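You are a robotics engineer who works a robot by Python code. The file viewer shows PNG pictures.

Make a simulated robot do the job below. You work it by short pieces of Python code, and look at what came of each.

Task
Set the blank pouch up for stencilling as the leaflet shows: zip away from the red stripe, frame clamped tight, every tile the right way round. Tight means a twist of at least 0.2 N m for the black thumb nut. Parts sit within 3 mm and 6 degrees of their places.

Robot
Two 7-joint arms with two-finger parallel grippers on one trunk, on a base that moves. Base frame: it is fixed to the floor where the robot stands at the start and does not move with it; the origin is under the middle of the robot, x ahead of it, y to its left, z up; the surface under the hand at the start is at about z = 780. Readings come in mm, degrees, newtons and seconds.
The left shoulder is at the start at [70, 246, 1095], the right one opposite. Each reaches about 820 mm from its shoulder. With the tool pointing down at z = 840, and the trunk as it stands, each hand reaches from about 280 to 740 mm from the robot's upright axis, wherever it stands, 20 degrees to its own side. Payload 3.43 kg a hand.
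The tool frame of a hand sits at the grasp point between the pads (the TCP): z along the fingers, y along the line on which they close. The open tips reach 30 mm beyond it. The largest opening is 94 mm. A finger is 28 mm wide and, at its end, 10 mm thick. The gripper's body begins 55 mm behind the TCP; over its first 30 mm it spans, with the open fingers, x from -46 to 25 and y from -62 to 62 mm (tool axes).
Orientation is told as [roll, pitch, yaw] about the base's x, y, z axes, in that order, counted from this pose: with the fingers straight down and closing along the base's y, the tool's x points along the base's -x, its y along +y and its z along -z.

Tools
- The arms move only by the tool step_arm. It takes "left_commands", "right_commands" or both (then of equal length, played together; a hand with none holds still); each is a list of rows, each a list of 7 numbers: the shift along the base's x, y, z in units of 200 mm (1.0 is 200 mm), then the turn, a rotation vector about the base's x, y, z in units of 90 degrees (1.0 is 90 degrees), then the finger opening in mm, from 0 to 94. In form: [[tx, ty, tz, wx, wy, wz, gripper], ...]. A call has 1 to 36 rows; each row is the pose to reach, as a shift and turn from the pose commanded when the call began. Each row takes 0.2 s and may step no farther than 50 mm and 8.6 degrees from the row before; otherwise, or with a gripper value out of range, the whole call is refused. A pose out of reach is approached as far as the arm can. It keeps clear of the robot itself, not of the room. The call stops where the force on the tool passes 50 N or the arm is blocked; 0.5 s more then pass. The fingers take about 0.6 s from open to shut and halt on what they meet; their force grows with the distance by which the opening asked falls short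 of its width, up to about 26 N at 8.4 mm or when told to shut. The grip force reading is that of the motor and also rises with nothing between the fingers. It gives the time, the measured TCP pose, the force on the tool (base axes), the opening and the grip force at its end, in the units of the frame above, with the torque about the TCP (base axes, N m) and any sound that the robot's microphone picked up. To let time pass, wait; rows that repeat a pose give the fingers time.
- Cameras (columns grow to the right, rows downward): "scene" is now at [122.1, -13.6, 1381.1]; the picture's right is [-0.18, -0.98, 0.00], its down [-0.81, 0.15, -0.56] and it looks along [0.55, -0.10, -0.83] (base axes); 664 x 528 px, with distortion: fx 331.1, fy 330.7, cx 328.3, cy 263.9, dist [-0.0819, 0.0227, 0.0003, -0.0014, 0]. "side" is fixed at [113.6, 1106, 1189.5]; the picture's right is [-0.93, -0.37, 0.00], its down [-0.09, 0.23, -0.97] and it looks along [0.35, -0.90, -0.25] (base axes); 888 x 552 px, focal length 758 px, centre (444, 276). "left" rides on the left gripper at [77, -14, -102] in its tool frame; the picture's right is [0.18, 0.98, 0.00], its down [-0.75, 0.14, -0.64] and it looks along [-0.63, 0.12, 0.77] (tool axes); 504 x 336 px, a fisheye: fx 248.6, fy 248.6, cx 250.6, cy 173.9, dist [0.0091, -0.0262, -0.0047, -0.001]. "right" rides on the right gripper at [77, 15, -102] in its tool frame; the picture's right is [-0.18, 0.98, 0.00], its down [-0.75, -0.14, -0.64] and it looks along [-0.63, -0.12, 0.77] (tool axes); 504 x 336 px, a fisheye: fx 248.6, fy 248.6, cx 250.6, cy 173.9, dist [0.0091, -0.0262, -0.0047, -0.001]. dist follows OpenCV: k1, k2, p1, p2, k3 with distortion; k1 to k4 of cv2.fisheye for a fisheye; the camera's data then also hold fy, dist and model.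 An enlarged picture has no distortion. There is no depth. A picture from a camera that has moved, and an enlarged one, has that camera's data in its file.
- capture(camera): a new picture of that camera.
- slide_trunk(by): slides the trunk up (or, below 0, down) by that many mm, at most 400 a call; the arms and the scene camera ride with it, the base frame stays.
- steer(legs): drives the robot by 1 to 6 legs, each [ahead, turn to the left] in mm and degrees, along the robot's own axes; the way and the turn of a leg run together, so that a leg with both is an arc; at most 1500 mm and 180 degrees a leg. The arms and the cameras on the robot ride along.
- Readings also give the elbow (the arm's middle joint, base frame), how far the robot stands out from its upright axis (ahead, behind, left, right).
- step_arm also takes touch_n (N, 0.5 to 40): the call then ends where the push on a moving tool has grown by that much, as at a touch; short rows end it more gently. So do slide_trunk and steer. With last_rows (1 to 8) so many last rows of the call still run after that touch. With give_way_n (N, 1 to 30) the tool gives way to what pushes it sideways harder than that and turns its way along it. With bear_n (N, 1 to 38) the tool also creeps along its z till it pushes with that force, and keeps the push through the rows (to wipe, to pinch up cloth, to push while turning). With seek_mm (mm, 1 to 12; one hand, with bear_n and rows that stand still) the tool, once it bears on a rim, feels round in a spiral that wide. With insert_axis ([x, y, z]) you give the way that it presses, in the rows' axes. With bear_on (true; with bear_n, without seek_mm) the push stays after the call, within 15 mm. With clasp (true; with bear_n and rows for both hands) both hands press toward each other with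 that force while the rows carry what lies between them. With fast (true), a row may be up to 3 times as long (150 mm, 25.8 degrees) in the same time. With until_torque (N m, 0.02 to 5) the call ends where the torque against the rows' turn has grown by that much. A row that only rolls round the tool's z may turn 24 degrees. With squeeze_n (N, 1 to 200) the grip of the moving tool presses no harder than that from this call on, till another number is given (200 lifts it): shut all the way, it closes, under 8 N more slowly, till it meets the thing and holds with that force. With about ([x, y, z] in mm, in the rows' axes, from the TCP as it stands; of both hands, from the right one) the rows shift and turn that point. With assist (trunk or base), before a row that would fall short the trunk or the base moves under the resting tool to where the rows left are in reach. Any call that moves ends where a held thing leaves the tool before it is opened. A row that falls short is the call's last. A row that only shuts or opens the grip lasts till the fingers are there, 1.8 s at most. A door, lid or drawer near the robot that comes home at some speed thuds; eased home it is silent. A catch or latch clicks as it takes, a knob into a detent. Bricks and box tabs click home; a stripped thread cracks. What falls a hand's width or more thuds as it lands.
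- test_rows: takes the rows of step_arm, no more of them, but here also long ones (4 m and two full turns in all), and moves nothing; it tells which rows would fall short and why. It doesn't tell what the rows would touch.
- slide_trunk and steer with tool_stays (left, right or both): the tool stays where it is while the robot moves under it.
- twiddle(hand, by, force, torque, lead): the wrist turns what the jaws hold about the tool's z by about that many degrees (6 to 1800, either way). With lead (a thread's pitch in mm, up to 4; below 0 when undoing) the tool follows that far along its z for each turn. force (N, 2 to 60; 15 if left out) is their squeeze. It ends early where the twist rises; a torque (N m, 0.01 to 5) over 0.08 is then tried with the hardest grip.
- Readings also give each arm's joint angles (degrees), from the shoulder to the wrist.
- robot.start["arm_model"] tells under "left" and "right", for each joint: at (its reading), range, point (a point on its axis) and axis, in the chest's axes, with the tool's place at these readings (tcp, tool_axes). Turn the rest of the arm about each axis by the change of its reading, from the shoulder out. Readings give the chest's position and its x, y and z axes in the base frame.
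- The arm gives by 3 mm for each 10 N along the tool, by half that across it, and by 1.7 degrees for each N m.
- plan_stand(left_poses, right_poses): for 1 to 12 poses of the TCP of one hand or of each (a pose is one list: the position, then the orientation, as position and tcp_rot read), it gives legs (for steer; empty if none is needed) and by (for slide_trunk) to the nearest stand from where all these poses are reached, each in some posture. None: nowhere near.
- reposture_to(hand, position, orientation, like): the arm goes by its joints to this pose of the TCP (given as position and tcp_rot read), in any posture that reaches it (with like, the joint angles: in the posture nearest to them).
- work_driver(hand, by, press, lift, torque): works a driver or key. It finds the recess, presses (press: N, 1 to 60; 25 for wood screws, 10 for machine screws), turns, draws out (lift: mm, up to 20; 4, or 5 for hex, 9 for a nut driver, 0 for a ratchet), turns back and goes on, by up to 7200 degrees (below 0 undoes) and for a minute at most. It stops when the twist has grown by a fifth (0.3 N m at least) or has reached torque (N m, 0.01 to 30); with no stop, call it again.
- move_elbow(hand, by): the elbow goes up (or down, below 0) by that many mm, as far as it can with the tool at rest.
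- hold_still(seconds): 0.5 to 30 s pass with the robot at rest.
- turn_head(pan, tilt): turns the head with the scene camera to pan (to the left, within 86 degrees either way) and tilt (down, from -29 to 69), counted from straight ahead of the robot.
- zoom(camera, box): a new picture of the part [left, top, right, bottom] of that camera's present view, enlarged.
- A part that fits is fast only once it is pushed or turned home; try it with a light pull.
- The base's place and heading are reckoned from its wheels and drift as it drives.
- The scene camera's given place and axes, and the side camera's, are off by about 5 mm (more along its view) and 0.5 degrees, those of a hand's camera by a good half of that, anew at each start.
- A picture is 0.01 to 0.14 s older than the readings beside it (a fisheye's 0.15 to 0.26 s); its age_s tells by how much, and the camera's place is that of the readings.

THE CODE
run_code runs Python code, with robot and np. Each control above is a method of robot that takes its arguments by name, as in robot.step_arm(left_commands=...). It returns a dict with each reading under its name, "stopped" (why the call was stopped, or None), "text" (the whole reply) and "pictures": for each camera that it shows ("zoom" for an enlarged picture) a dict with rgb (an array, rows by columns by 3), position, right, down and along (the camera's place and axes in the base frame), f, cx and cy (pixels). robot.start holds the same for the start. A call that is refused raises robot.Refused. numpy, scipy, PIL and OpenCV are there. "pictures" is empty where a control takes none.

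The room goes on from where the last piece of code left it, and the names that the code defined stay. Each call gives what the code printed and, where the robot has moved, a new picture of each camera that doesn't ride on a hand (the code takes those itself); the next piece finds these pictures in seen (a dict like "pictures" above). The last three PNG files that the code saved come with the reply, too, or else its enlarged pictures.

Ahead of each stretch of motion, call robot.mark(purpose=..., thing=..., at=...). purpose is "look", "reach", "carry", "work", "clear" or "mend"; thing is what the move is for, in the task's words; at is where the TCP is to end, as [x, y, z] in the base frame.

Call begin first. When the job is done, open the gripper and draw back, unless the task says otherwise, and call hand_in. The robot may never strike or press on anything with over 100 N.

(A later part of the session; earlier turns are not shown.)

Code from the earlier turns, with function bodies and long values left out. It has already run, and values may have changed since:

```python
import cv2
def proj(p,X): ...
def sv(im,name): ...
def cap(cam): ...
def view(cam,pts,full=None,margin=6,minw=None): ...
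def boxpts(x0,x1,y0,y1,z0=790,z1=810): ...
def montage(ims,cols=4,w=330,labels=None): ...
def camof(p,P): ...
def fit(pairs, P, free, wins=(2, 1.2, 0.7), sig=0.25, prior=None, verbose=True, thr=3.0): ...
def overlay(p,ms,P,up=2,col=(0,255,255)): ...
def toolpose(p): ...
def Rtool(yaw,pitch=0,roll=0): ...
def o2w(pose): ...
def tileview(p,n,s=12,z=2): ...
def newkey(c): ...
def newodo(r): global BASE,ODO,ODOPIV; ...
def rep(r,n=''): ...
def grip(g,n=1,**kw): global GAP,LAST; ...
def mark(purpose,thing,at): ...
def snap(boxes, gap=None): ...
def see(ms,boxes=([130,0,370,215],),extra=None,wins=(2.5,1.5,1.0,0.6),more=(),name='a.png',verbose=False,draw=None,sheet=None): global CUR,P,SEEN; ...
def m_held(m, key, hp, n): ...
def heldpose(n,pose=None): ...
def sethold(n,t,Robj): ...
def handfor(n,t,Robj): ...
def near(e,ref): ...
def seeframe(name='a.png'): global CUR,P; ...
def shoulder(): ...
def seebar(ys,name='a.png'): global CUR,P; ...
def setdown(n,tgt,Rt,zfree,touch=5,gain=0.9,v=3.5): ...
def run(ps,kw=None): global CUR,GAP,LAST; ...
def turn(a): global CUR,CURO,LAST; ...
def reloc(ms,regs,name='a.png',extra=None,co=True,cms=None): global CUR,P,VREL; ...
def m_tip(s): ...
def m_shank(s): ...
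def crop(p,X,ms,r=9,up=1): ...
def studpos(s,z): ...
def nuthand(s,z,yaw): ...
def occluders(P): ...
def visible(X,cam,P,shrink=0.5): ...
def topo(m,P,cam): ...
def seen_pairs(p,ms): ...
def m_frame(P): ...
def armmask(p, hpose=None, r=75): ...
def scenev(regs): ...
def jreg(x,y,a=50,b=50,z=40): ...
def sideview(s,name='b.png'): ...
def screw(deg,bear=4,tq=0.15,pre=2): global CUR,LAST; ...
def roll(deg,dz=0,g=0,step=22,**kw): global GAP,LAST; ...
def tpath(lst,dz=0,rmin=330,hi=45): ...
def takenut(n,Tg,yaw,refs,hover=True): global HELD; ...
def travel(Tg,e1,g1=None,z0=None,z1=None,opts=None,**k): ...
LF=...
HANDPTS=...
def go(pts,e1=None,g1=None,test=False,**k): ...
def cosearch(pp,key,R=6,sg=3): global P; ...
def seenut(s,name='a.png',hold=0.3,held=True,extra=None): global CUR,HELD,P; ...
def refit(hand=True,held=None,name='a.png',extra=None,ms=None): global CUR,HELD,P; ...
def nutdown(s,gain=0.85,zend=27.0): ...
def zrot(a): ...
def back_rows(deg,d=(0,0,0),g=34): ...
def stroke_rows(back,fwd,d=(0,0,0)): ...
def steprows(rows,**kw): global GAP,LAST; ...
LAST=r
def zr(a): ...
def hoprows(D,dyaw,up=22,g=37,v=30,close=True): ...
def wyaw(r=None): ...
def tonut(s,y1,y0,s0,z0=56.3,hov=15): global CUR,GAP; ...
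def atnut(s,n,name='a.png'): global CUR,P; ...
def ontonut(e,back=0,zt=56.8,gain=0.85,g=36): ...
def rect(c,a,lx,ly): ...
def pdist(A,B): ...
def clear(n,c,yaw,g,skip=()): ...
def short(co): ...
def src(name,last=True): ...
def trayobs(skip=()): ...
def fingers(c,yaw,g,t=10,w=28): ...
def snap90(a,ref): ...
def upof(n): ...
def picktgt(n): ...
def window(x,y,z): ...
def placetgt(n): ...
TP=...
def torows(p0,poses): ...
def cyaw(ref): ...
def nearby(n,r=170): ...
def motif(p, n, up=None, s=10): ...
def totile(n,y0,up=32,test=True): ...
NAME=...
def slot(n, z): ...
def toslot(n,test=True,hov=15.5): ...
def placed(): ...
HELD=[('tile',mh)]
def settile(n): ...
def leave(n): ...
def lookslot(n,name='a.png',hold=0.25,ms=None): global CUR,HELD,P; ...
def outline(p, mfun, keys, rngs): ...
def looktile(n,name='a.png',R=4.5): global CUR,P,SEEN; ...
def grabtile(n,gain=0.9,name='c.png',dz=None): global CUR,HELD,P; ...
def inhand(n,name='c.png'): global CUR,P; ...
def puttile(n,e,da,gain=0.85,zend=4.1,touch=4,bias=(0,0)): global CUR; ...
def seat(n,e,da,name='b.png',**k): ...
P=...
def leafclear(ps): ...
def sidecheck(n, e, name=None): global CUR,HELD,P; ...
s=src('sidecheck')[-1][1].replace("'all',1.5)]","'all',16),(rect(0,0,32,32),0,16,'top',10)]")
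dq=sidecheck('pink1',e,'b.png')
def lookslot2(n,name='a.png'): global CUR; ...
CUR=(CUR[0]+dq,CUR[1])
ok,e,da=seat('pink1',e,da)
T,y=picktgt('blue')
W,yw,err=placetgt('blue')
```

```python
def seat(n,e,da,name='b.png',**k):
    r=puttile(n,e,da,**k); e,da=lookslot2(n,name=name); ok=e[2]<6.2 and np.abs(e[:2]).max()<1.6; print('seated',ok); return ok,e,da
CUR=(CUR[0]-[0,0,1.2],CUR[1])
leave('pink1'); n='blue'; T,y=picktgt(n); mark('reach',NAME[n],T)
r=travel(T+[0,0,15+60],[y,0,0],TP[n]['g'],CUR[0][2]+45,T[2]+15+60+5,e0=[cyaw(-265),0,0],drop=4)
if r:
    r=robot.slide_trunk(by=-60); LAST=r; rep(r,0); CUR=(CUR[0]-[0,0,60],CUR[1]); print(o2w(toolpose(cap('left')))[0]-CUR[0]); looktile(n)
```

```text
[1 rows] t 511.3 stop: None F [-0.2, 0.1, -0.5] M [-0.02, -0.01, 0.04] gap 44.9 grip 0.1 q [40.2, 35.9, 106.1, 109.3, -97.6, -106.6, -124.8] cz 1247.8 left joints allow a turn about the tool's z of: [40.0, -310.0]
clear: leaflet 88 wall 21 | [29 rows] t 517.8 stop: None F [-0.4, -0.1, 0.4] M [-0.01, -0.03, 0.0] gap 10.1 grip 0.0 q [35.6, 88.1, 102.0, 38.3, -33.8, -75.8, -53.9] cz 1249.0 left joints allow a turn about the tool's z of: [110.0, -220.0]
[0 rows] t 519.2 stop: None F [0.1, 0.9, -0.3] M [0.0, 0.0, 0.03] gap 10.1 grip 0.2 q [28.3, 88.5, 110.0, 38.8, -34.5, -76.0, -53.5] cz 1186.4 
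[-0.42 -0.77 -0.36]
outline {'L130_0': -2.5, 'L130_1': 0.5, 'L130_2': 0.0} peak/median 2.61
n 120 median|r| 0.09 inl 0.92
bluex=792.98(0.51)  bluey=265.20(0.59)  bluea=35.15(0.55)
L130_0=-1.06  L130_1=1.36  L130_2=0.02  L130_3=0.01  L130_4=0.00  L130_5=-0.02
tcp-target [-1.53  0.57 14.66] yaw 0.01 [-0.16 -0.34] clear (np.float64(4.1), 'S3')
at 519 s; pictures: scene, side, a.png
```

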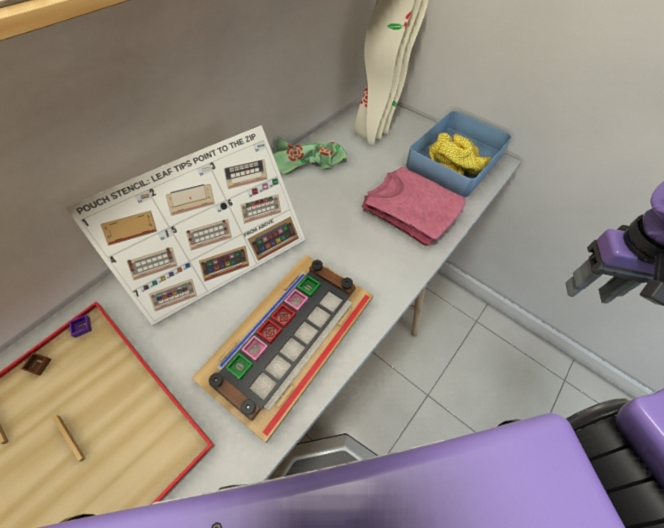

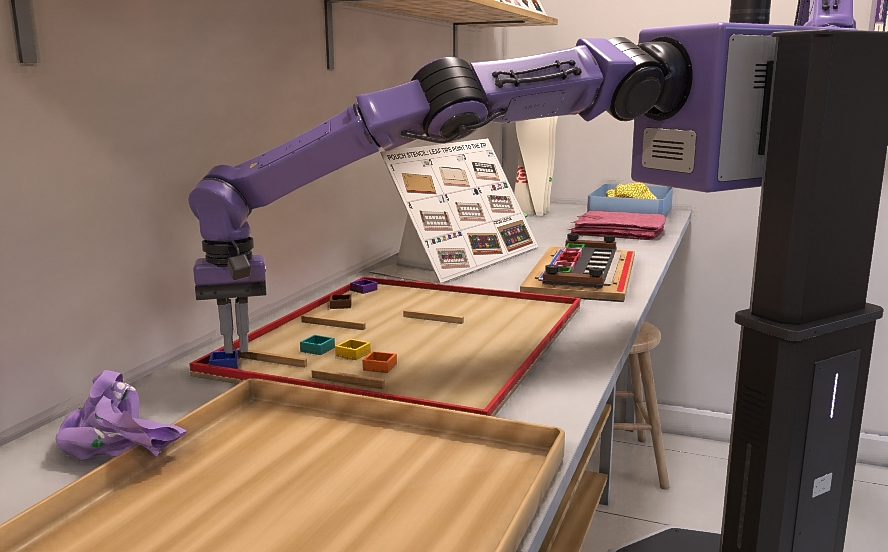

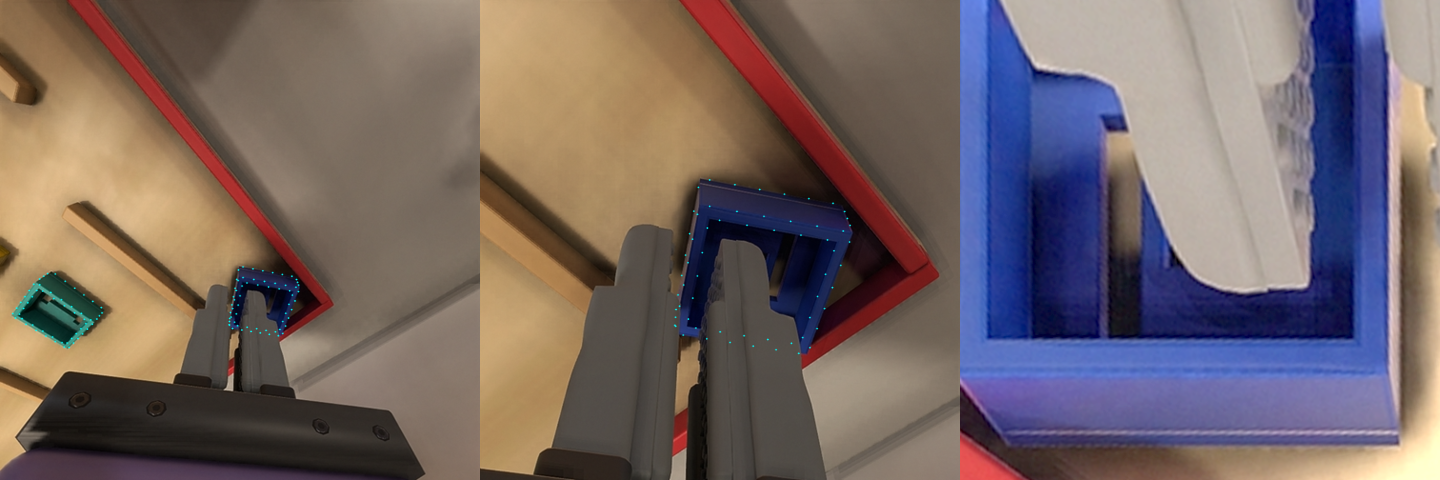

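```python
ok=grabtile('blue',dz=14.6); print(ok)
if ok:
    r=toslot('blue')
    if r: e,da=lookslot2('blue')
```

```text
[4 rows] t 520.5 stop: None F [-0.2, 0.0, -0.8] M [0.01, -0.01, 0.0] gap 10.1 grip 0.0 q [28.5, 85.9, 109.3, 36.0, -34.7, -74.7, -54.8] cz 1186.4 left joints allow a turn about the tool's z of: [110.0, -220.0]
[1 rows] t 521.1 stop: None F [-0.7, 0.5, 0.1] M [-0.03, 0.02, -0.01] gap 2.0 grip 25.9 q [28.5, 85.8, 109.3, 35.9, -34.8, -74.7, -54.9] cz 1186.4 left joints allow a turn about the tool's z of: [110.0, -220.0]
outline {'bluex': 0.0, 'bluey': -0.5, 'L131_2': -1.0} peak/median 1.86
n 89 median|r| 0.08 inl 0.90
bluex=792.30(0.63)  bluey=264.54(0.67)  bluea=35.24(0.60)
hTx=-0.22  hTy=17.17  hTz=-37.11  hTa=90.05
True
clear: leaflet 89 wall 22 | [21 rows] t 525.7 stop: None F [-1.0, 0.5, -0.9] M [0.02, -0.01, -0.01] gap 2.0 grip 26.2 q [48.8, 37.4, 99.8, 126.1, -86.5, -117.3, 166.4] cz 1187.2 left joints allow a turn about the tool's z of: [340.0, 0.0]
coarse {'L132_0': np.float64(0.75), 'L132_1': np.float64(0.75), 'L132_2': np.float64(3.0)} peak/median 1.26
n 450 median|r| 0.08 inl 0.85
hTx=-0.34(0.15)  hTy=17.17(0.15)  hTz=-37.17(0.23)  hTa=90.05(0.24)
L132_0=0.41  L132_1=1.62  L132_2=1.98  L132_3=0.21  L132_4=-0.01  L132_5=-0.08
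tile - window [ 1.12 -0.38 18.71] turn -0.09 tilt [-0.19 -0.07]
n 41 median|r| 0.06 inl 0.90
qu=0.22(0.17)  qz=-3.44(0.36)
with side picture [ 1.34 -0.35 15.27]
at 526 s; pictures: scene, side, c.png, a.png
```

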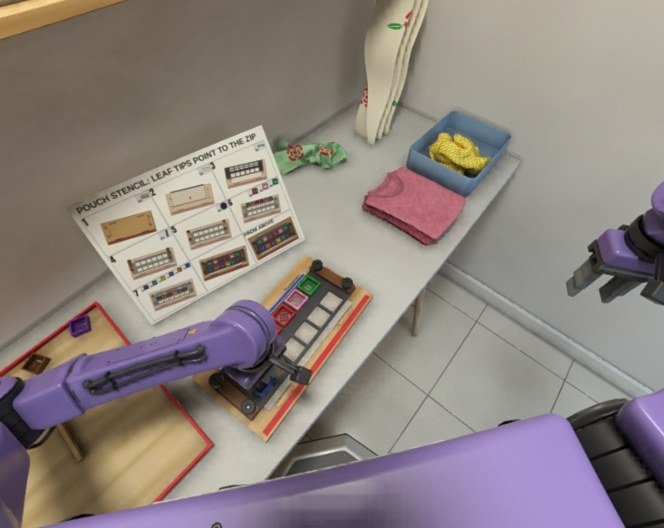

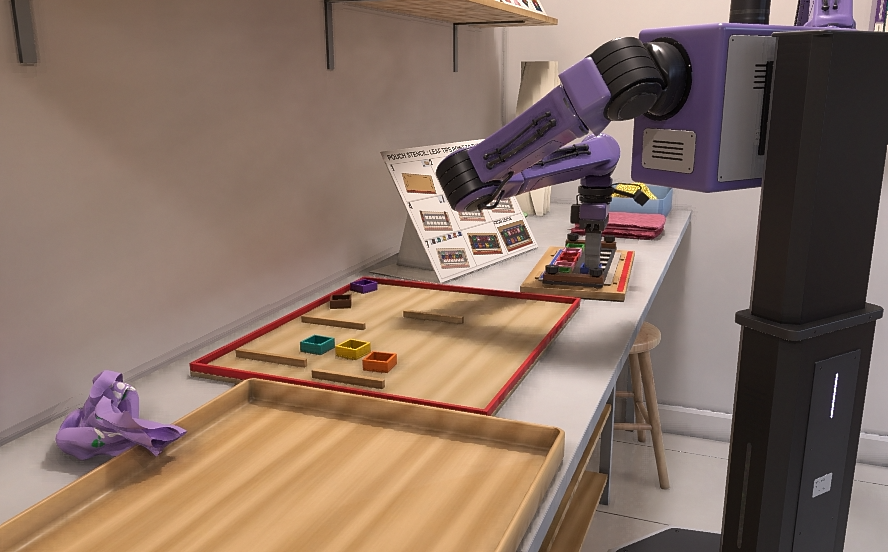

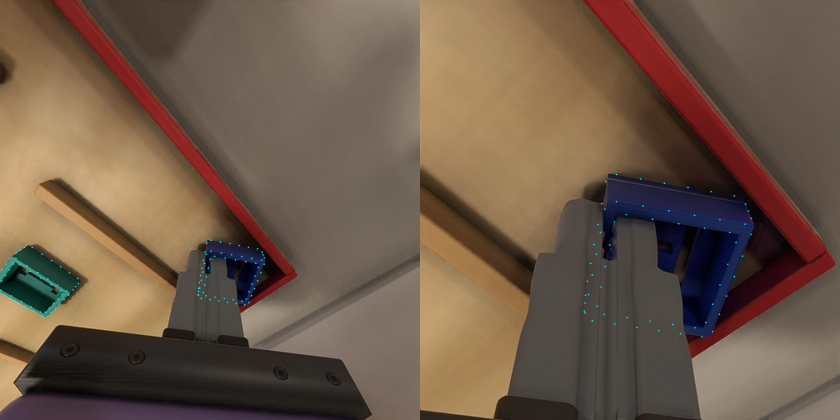

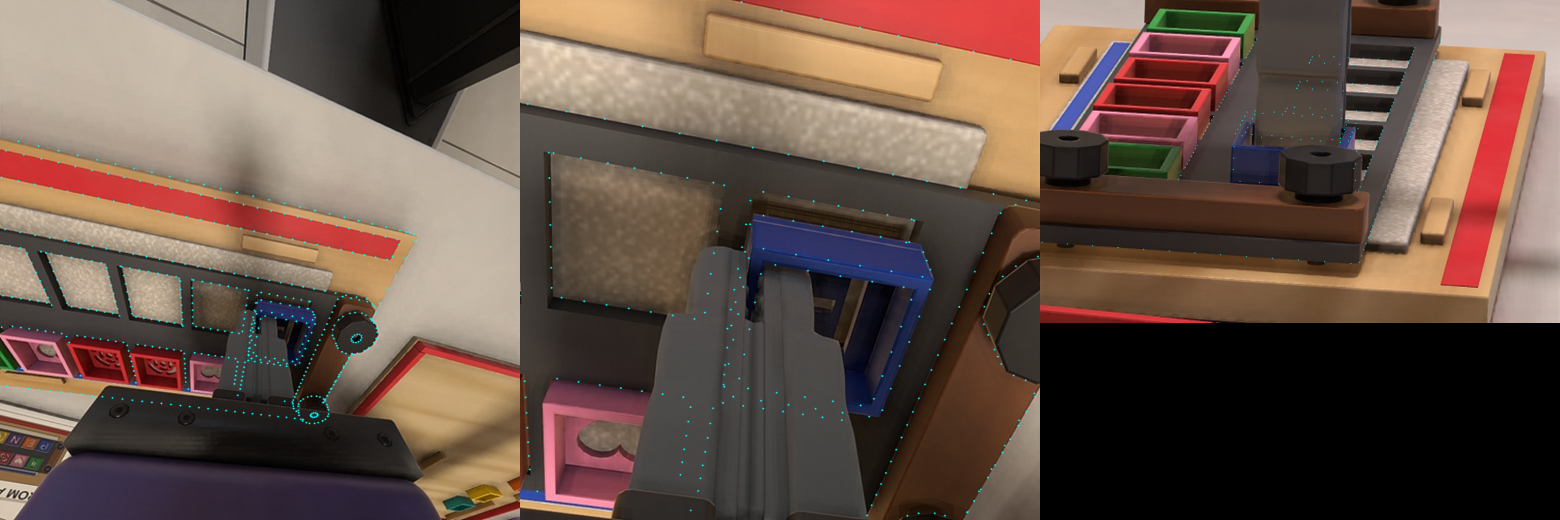

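```python
ok,e,da=seat('blue',e,da,gain=1.0,bias=(-0.1,0))
if ok:
    leave('blue'); r=totile('orange',5,up=40)
    if r: looktile('orange')
```

```text
shift [-1.37  0.33  0.  ]
[7 rows] t 527.6 stop: None F [0.2, 0.0, 2.1] M [0.0, -0.03, 0.03] gap 2.0 grip 26.6 q [47.8, 37.2, 98.9, 125.2, -88.8, -115.8, 165.3] cz 1187.2 left joints allow a turn about the tool's z of: [330.0, 0.0]
coarse {'L133_0': np.float64(0.0), 'L133_1': np.float64(0.0), 'L133_2': np.float64(3.0)} peak/median 1.24
n 402 median|r| 0.07 inl 0.89
hTx=-0.33(0.19)  hTy=17.17(0.15)  hTz=-37.16(0.23)  hTa=90.05(0.24)
L133_0=1.39  L133_1=0.90  L133_2=0.67  L133_3=0.09  L133_4=-0.03  L133_5=0.01
tile - window [-0.78  0.33  5.86] turn -0.08 tilt [-0.11  0.01]
n 31 median|r| 0.05 inl 0.97
qu=-0.30(0.30)  qz=0.02(0.75)
with side picture [-1.08  0.27  5.89]
seated True
[1 rows] t 528.2 stop: None F [0.7, 0.8, -0.7] M [-0.03, 0.0, -0.02] gap 9.8 grip 0.0 q [47.8, 37.2, 98.9, 125.2, -88.8, -115.8, 165.3] cz 1187.2 left joints allow a turn about the tool's z of: [330.0, 0.0]
clear: leaflet 81 wall 184 | [26 rows] t 533.8 stop: None F [1.3, -0.6, 0.0] M [0.0, 0.0, 0.0] gap 46.9 grip 0.0 q [56.7, 128.1, 73.1, 106.4, -65.2, -50.6, -153.9] cz 1188.0 left joints allow a turn about the tool's z of: [20.0, -360.0]
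outline {'L134_0': -1.0, 'L134_1': 0.0, 'L134_2': 1.5} peak/median 3.21
n 207 median|r| 0.08 inl 0.90
orangex=578.78(0.25)  orangey=189.82(0.27)  orangea=4.76(0.39)
L134_0=-1.02  L134_1=1.58  L134_2=5.72  L134_3=-0.00  L134_4=0.00  L134_5=0.01
tcp-target [ 0.51 -0.31 17.13] yaw -0.14 [ 0.17 -0.21] clear (np.float64(25.3), 'yellow')
at 534 s; pictures: scene, side, b.png, a.png
```

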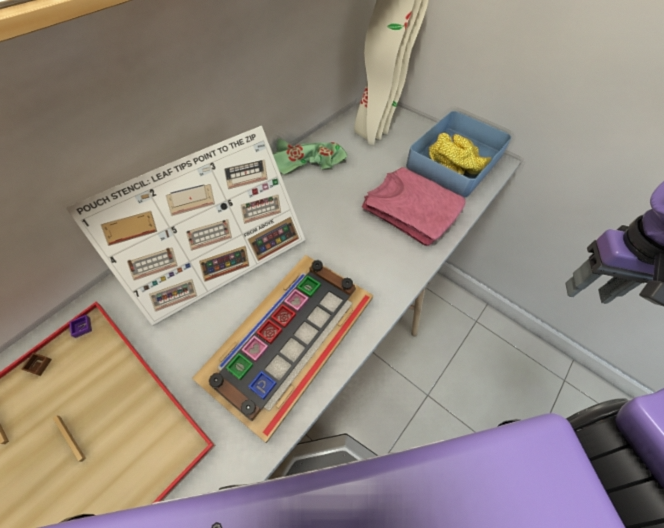

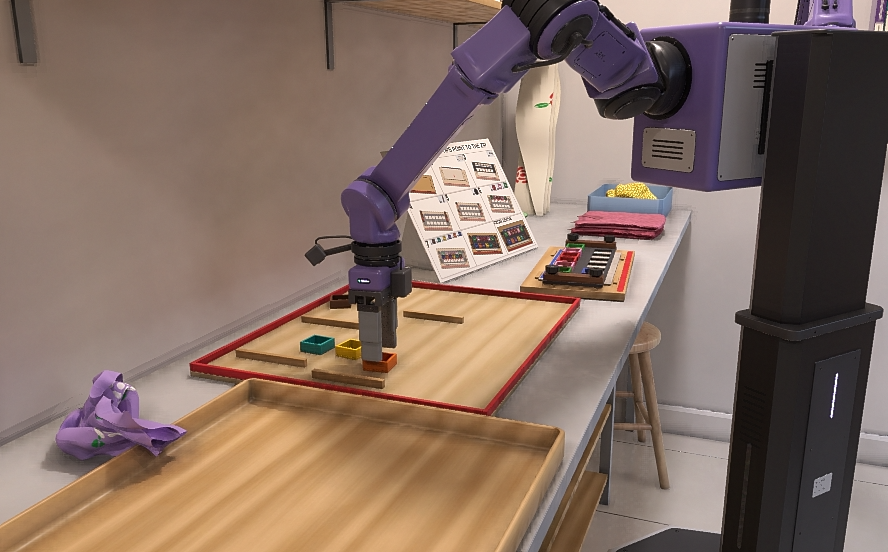

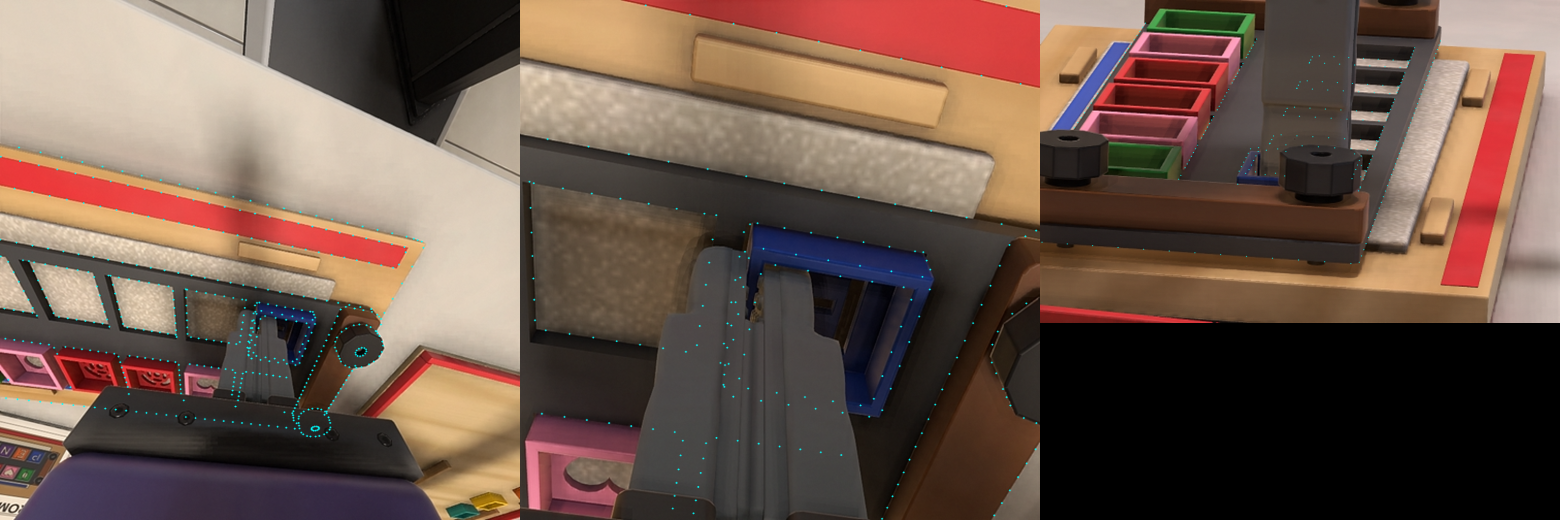

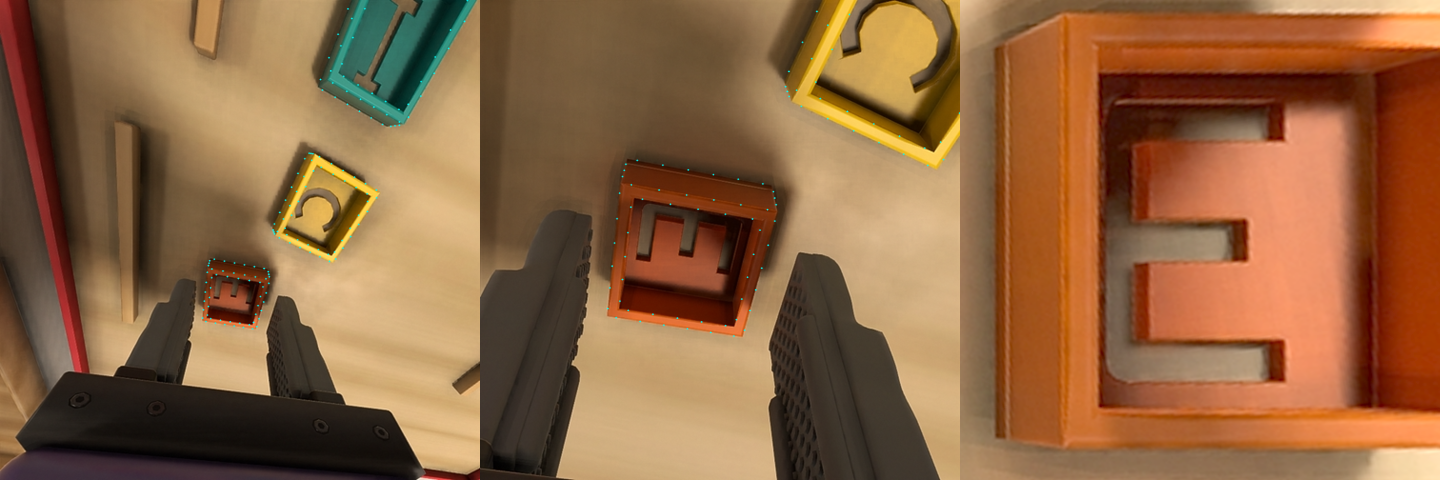

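```python
def leave(n):
    global CUR
    CUR=(np.r_[CUR[0][:2],P['Jz']+4.6-P['hTz']],CUR[1]); settile(n); mark('clear',NAME[n],CUR[0]+[0,0,35]); return grip(45 if TP[n]['g']>30 else 10)
ok=grabtile('orange',dz=12.2); print(ok)
if ok:
    r=toslot('orange')
    if r: e,da=lookslot2('orange')
```

```text
[4 rows] t 535.1 stop: None F [0.3, -0.5, -0.5] M [-0.02, -0.03, 0.01] gap 46.9 grip 0.1 q [57.3, 126.5, 71.2, 104.9, -65.3, -49.2, -154.2] cz 1188.0 left joints allow a turn about the tool's z of: [20.0, -360.0]
[1 rows] t 535.9 stop: None F [0.3, 0.3, -0.1] M [0.05, 0.0, 0.01] gap 37.2 grip 26.0 q [57.3, 126.4, 71.2, 104.9, -65.3, -49.2, -154.2] cz 1188.0 left joints allow a turn about the tool's z of: [20.0, -360.0]
outline {'orangex': 1.0, 'orangey': 0.0, 'L135_2': 1.0} peak/median 4.67
n 149 median|r| 0.06 inl 0.95
orangex=578.77(0.26)  orangey=190.30(0.30)  orangea=4.80(0.61)
hTx=-1.07  hTy=0.04  hTz=-39.00  hTa=179.61
True
clear: leaflet 85 wall 168 | [19 rows] t 540.2 stop: None F [0.2, 0.5, 0.7] M [-0.02, 0.03, 0.0] gap 36.9 grip 26.3 q [51.7, 32.5, 99.3, 120.4, -84.4, -117.0, 75.7] cz 1186.6 left joints allow a turn about the tool's z of: [250.0, -90.0]
coarse {'L136_0': np.float64(0.75), 'L136_1': np.float64(0.75), 'L136_2': np.float64(1.5)} peak/median 1.33
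n 400 median|r| 0.15 inl 0.77
hTx=-1.06(0.15)  hTy=0.02(0.17)  hTz=-39.02(0.22)  hTa=179.63(0.24)
L136_0=0.13  L136_1=1.17  L136_2=1.74  L136_3=0.04  L136_4=-0.06  L136_5=0.10
tile - window [ 0.99  0.02 17.5 ] turn -0.46 tilt [ 0.08 -0.11]
n 80 median|r| 0.08 inl 1.00
qu=0.18(0.11)  qz=-1.82(0.08)
with side picture [ 1.17  0.05 15.68]
at 540 s; pictures: scene, side, c.png, a.png
```

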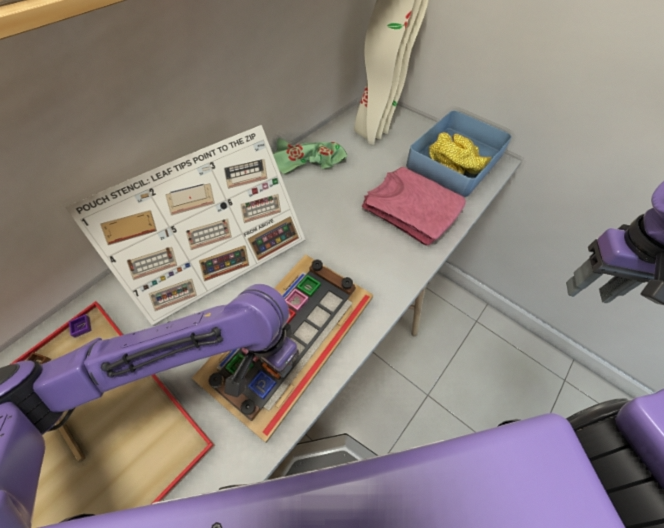

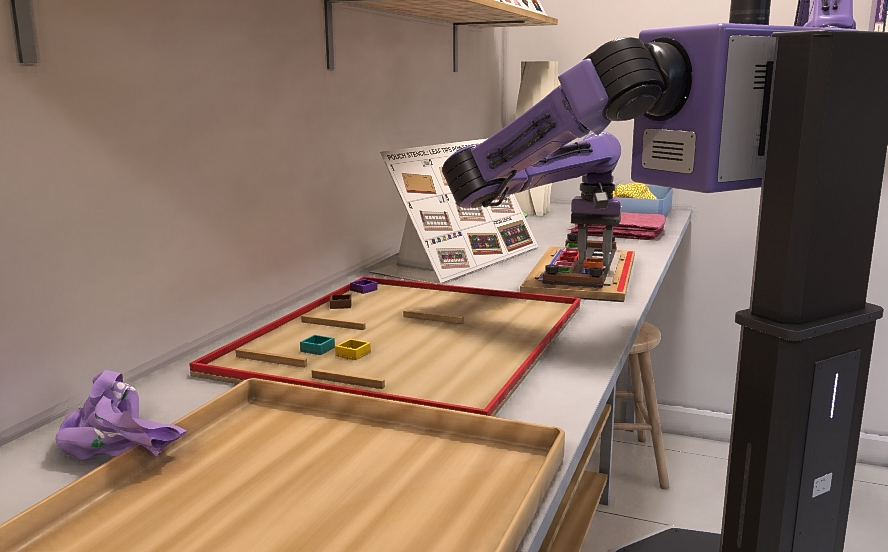

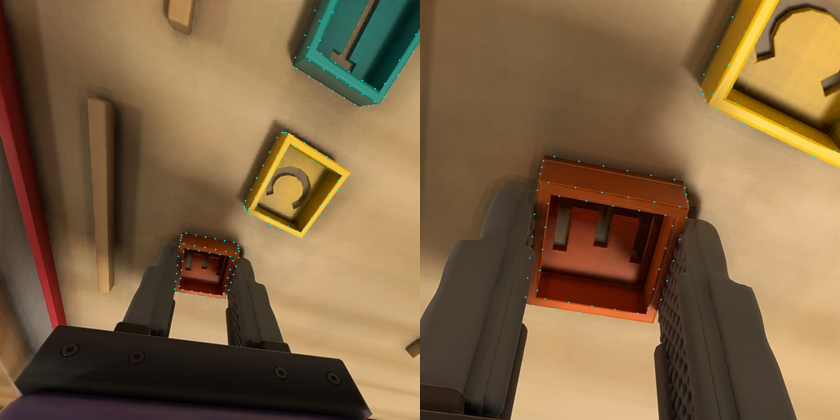

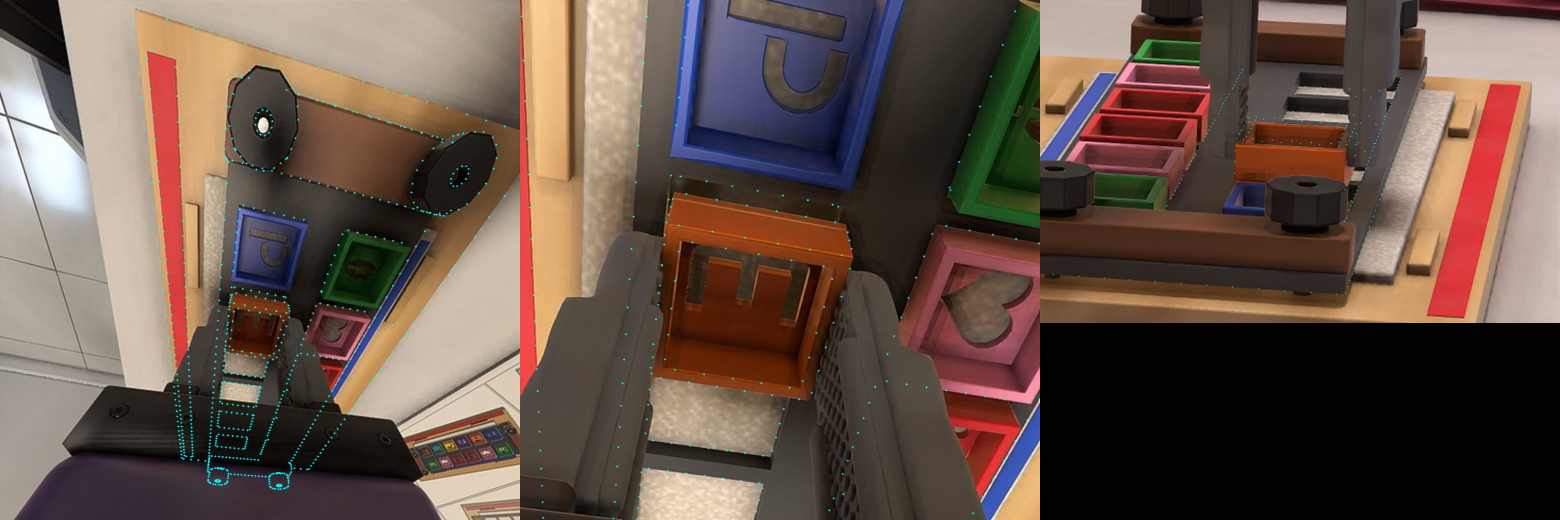

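```python
ok,e,da=seat('orange',e,da,gain=0.85)
if ok:
    leave('orange'); r=totile('purple',-85,up=40)
    if r: looktile('purple')
```

```text
shift [-1.03 -0.02  0.  ]
[7 rows] t 541.9 stop: None F [0.8, 0.0, 2.2] M [-0.07, -0.09, 0.02] gap 36.9 grip 26.0 q [50.7, 32.2, 98.6, 119.2, -86.8, -115.4, 74.9] cz 1186.7 left joints allow a turn about the tool's z of: [240.0, -90.0]
coarse {'L137_0': np.float64(-0.75), 'L137_1': np.float64(0.0), 'L137_2': np.float64(1.5)} peak/median 1.33
n 372 median|r| 0.17 inl 0.79
hTx=-1.05(0.17)  hTy=-0.01(0.21)  hTz=-39.05(0.23)  hTa=179.63(0.24)
L137_0=-1.47  L137_1=0.20  L137_2=1.68  L137_3=-0.04  L137_4=0.02  L137_5=-0.02
tile - window [ 0.1  -0.14  6.02] turn 0.0 tilt [ 0.04 -0.01]
n 62 median|r| 0.09 inl 1.00
qu=0.28(0.14)  qz=-0.55(0.10)
with side picture [ 0.38 -0.09  5.47]
seated True
[1 rows] t 542.4 stop: None F [-1.2, -0.2, 0.8] M [0.01, 0.02, 0.03] gap 44.7 grip 0.0 q [50.6, 32.2, 98.4, 119.1, -87.1, -115.2, 74.8] cz 1186.6 left joints allow a turn about the tool's z of: [240.0, -90.0]
clear: leaflet 18 wall 24 | leaflet clearance 19
clear: leaflet 11 wall 24 | leaflet clearance 11
clear: leaflet 1 wall 24 | leaflet clearance 2
clear: leaflet 0 wall 24 | leaflet clearance 1
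clear: leaflet 15 wall 24 | leaflet clearance 16
at 542 s; pictures: scene, side, b.png
```

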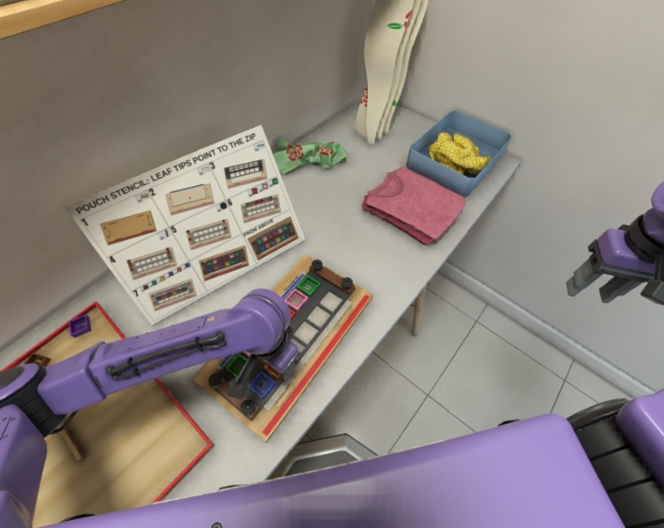

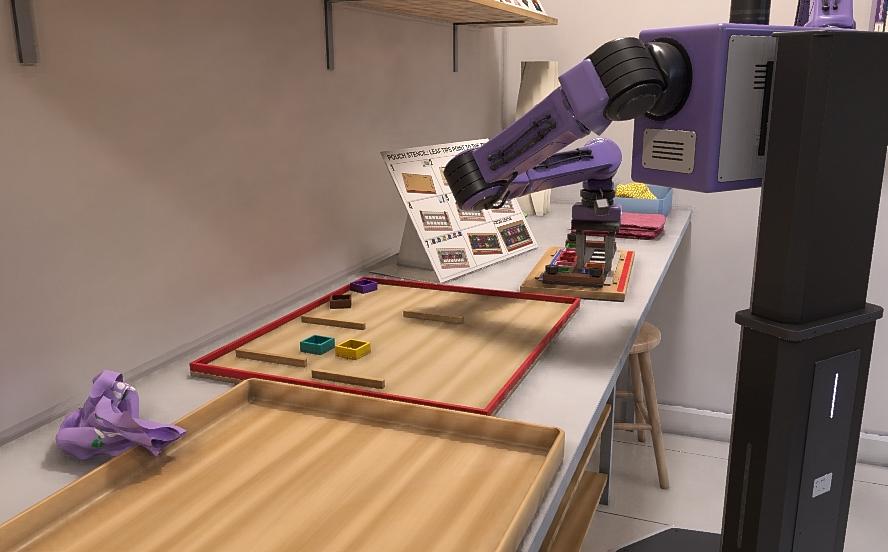

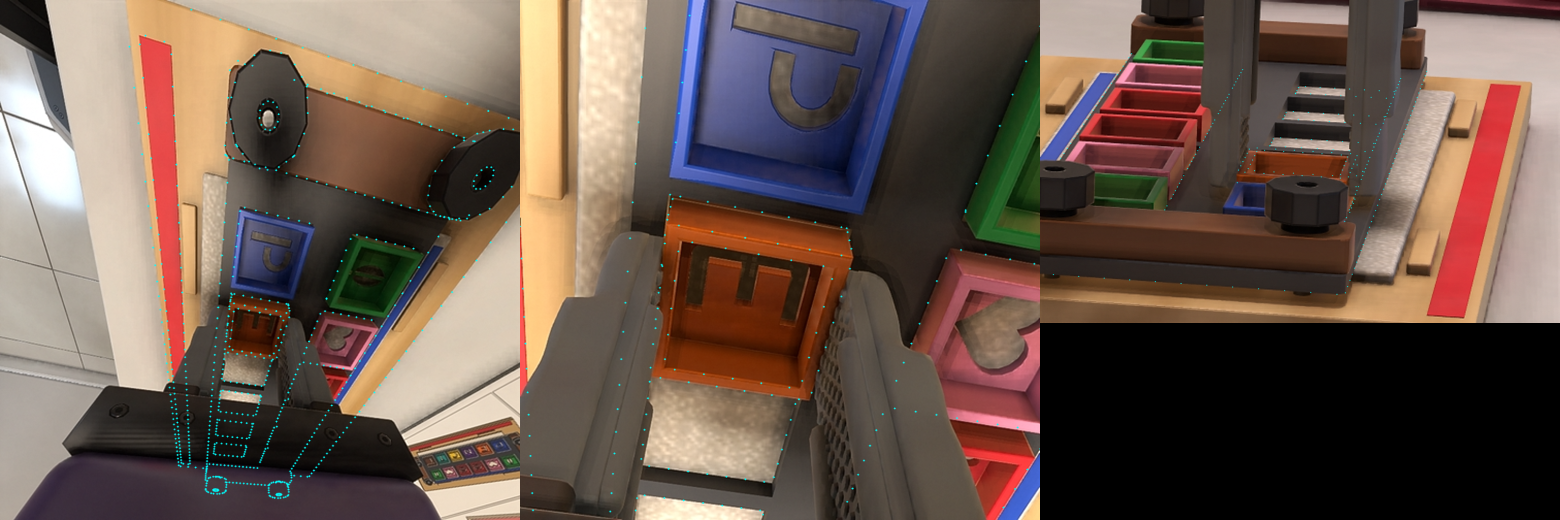

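```python
n='purple'; T,y=picktgt(n); print(T,y); leafclear([(T,Rtool(y),11)]); leafclear([(T+[0,0,48],Rtool(y),11)]); print(); print(LF, HANDPTS.min(0),HANDPTS.max(0))
def viago(Tg,y1,g1,z0,z1,via,y0,test=True,drop=None):
    a=np.r_[CUR[0][:2],z0]; b=np.r_[Tg[:2],z1]; mid=[np.r_[v,z0+(z1-z0)*(i+1)/(len(via)+1)] for i,v in enumerate(via)]
    rs=((z0-CUR[0][2])*0.6,drop or (z1-Tg[2])*0.8)
    return go([a]+mid+[b,Tg],[y1,0,0],g1,test=test,rad=[min(22,(z0-CUR[0][2])*0.55)]+[130]*len(mid)+[min(22,(z1-Tg[2])*0.55)],rs=rs,gs=rs,e0=[y0,0,0])
for via in ([(600,-200)],[(620,-180)]):
    viago(T+[0,0,13.5],y,11,CUR[0][2]+40,T[2]+48,via,cyaw(-85),test='only')
```

```text
[ 786.91 -186.43  824.9 ] -20.6298616392817
clear: leaflet 58 wall 24 | clear: leaflet 54 wall 24 | 
[[ 676.27 -285.59  787.71]
 [ 582.91 -695.03  782.08]
 [ 727.84 -729.4  1041.94]
 [ 821.01 -320.31 1042.95]] [ -50.  -62. -240.] [102.  62.  42.]
clear: leaflet 36 wall 24 | leaflet 34 14 every row is in reach
clear: leaflet 42 wall 24 | leaflet 34 14 every row is in reach
at 542 s; pictures: scene, side
```

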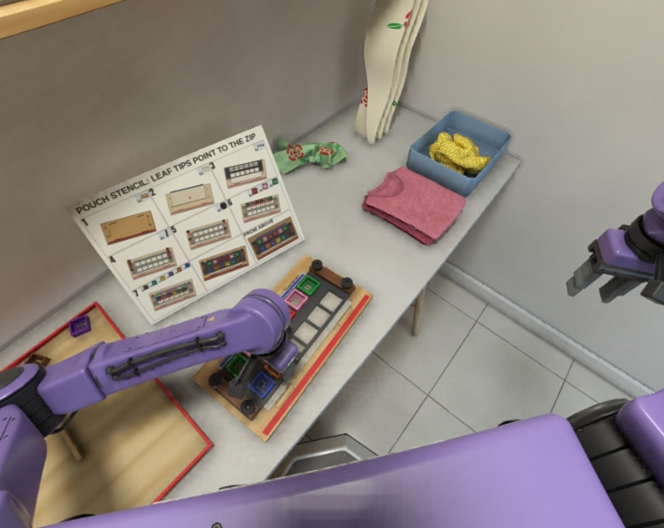

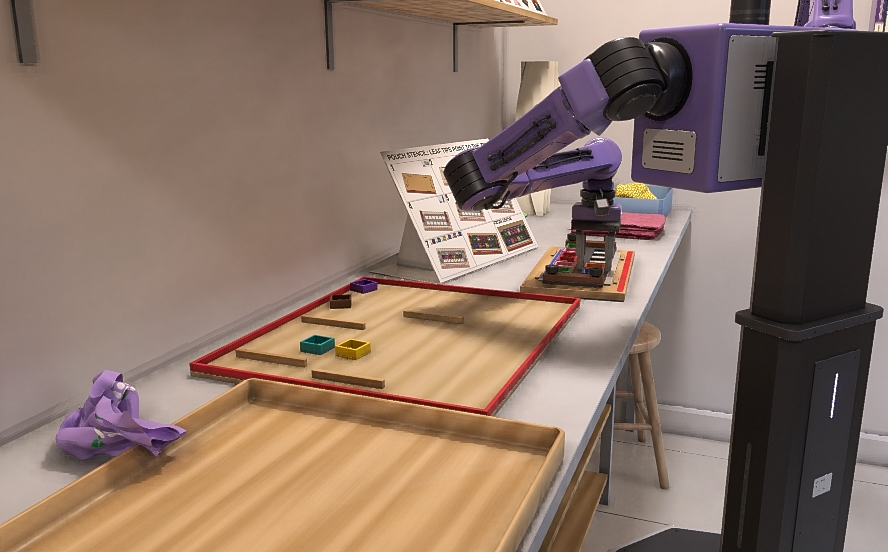

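```python
mark('reach',NAME[n],T)
r=viago(T+[0,0,13.5],y,11,CUR[0][2]+40,T[2]+48,[(620,-180)],cyaw(-85))
if r: looktile('purple')
```

```text
clear: leaflet 42 wall 24 | [14 rows] t 545.8 stop: None F [0.1, -0.6, 0.2] M [0.01, 0.01, 0.02] gap 11.6 grip 0.1 q [51.4, 64.8, 116.1, 77.4, -75.7, -92.7, 55.5] cz 1188.8 left joints allow a turn about the tool's z of: [230.0, -110.0]
outline {'L138_0': -0.5, 'L138_1': 1.5, 'L138_2': -1.5} peak/median 3.35
n 106 median|r| 0.09 inl 0.80
purplex=793.01(0.42)  purpley=-170.48(0.49)  purplea=-20.74(0.58)
L138_0=-0.52  L138_1=1.78  L138_2=-0.12  L138_3=0.01  L138_4=0.01  L138_5=0.00
tcp-target [-0.34  1.79 12.6 ] yaw 0.18 [0.16 0.1 ] clear (np.float64(13.3), 'far')
at 546 s; pictures: scene, side, a.png
```

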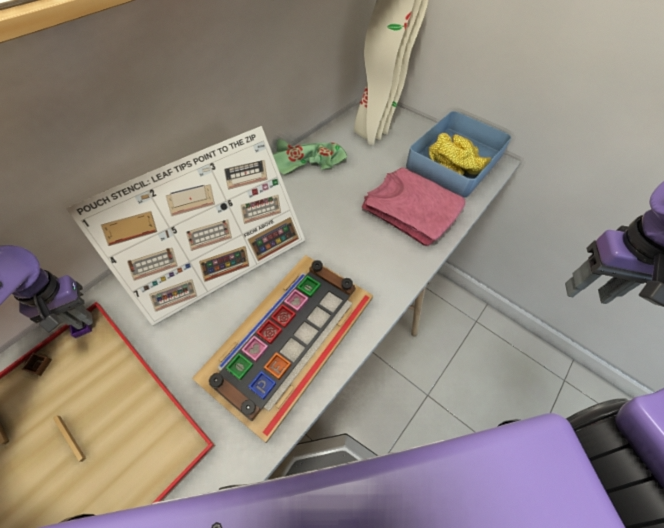

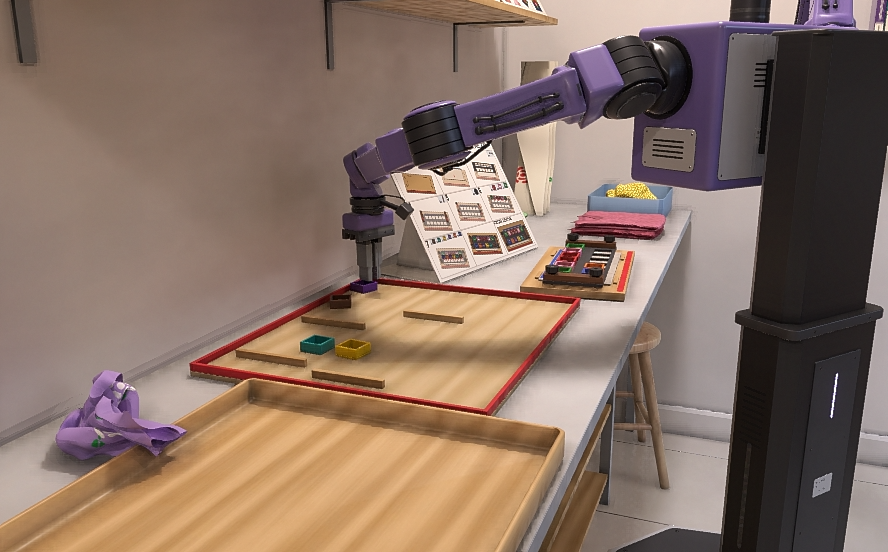

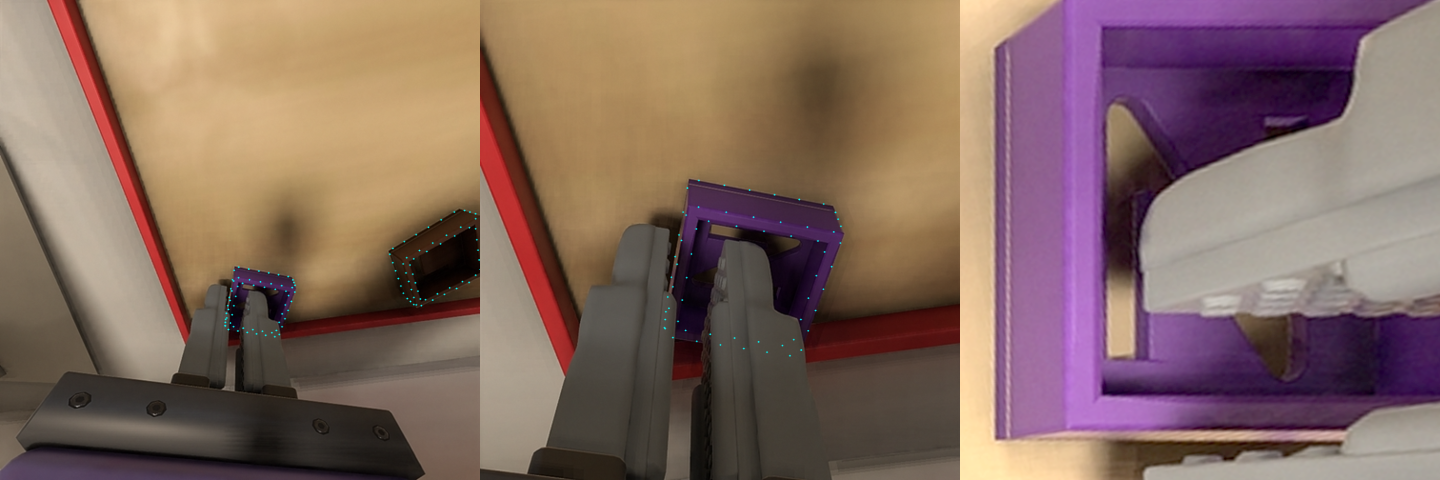

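```python
ok=grabtile('purple',dz=12.8); print(ok)
if ok:
    Tt,e1,a=slot('purple',15.5); mark('carry',NAME['purple'],slot('purple',4.6)[0]); zs=P['Jz']+37.4+14-P['hTz']
    r=viago(Tt,e1[0],None,CUR[0][2]+45,zs,[(620,-180)],cyaw(-21),drop=22)
    if r: e,da=lookslot2('purple')
```

```text
[4 rows] t 547.0 stop: None F [-0.1, 0.6, 1.2] M [0.01, 0.02, 0.0] gap 11.6 grip 0.0 q [51.0, 63.7, 115.3, 76.0, -76.8, -91.0, 54.7] cz 1188.8 left joints allow a turn about the tool's z of: [220.0, -120.0]
[1 rows] t 547.5 stop: None F [0.0, -0.3, 1.5] M [0.02, 0.0, -0.04] gap 2.1 grip 25.8 q [51.0, 63.7, 115.3, 76.1, -76.8, -90.9, 54.8] cz 1188.8 left joints allow a turn about the tool's z of: [220.0, -120.0]
outline {'purplex': -1.0, 'purpley': -0.5, 'L139_2': -1.0} peak/median 2.73
n 91 median|r| 0.11 inl 0.90
purplex=792.29(0.39)  purpley=-171.88(0.48)  purplea=-20.51(0.55)
hTx=0.05  hTy=17.63  hTz=-38.52  hTa=0.11
True
clear: leaflet 40 wall 25 | [15 rows] t 551.1 stop: None F [0.9, 0.3, -0.4] M [-0.02, 0.0, 0.0] gap 2.1 grip 25.7 q [52.8, 23.1, 99.2, 111.4, -84.6, -117.6, 76.4] cz 1186.6 left joints allow a turn about the tool's z of: [250.0, -90.0]
coarse {'L140_0': np.float64(0.0), 'L140_1': np.float64(0.0), 'L140_2': np.float64(1.5)} peak/median 1.23
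n 329 median|r| 0.13 inl 0.83
hTx=-0.00(0.15)  hTy=17.65(0.15)  hTz=-38.52(0.23)  hTa=0.11(0.24)
L140_0=-0.92  L140_1=0.68  L140_2=-0.20  L140_3=0.06  L140_4=-0.04  L140_5=-0.13
tile - window [ 0.26  0.28 15.98] turn 0.23 tilt [-0.26 -0.18]
n 77 median|r| 0.07 inl 1.00
qu=-0.12(0.10)  qz=-0.22(0.09)
with side picture [ 0.14  0.26 15.76]
at 551 s; pictures: scene, side, c.png, a.png
```

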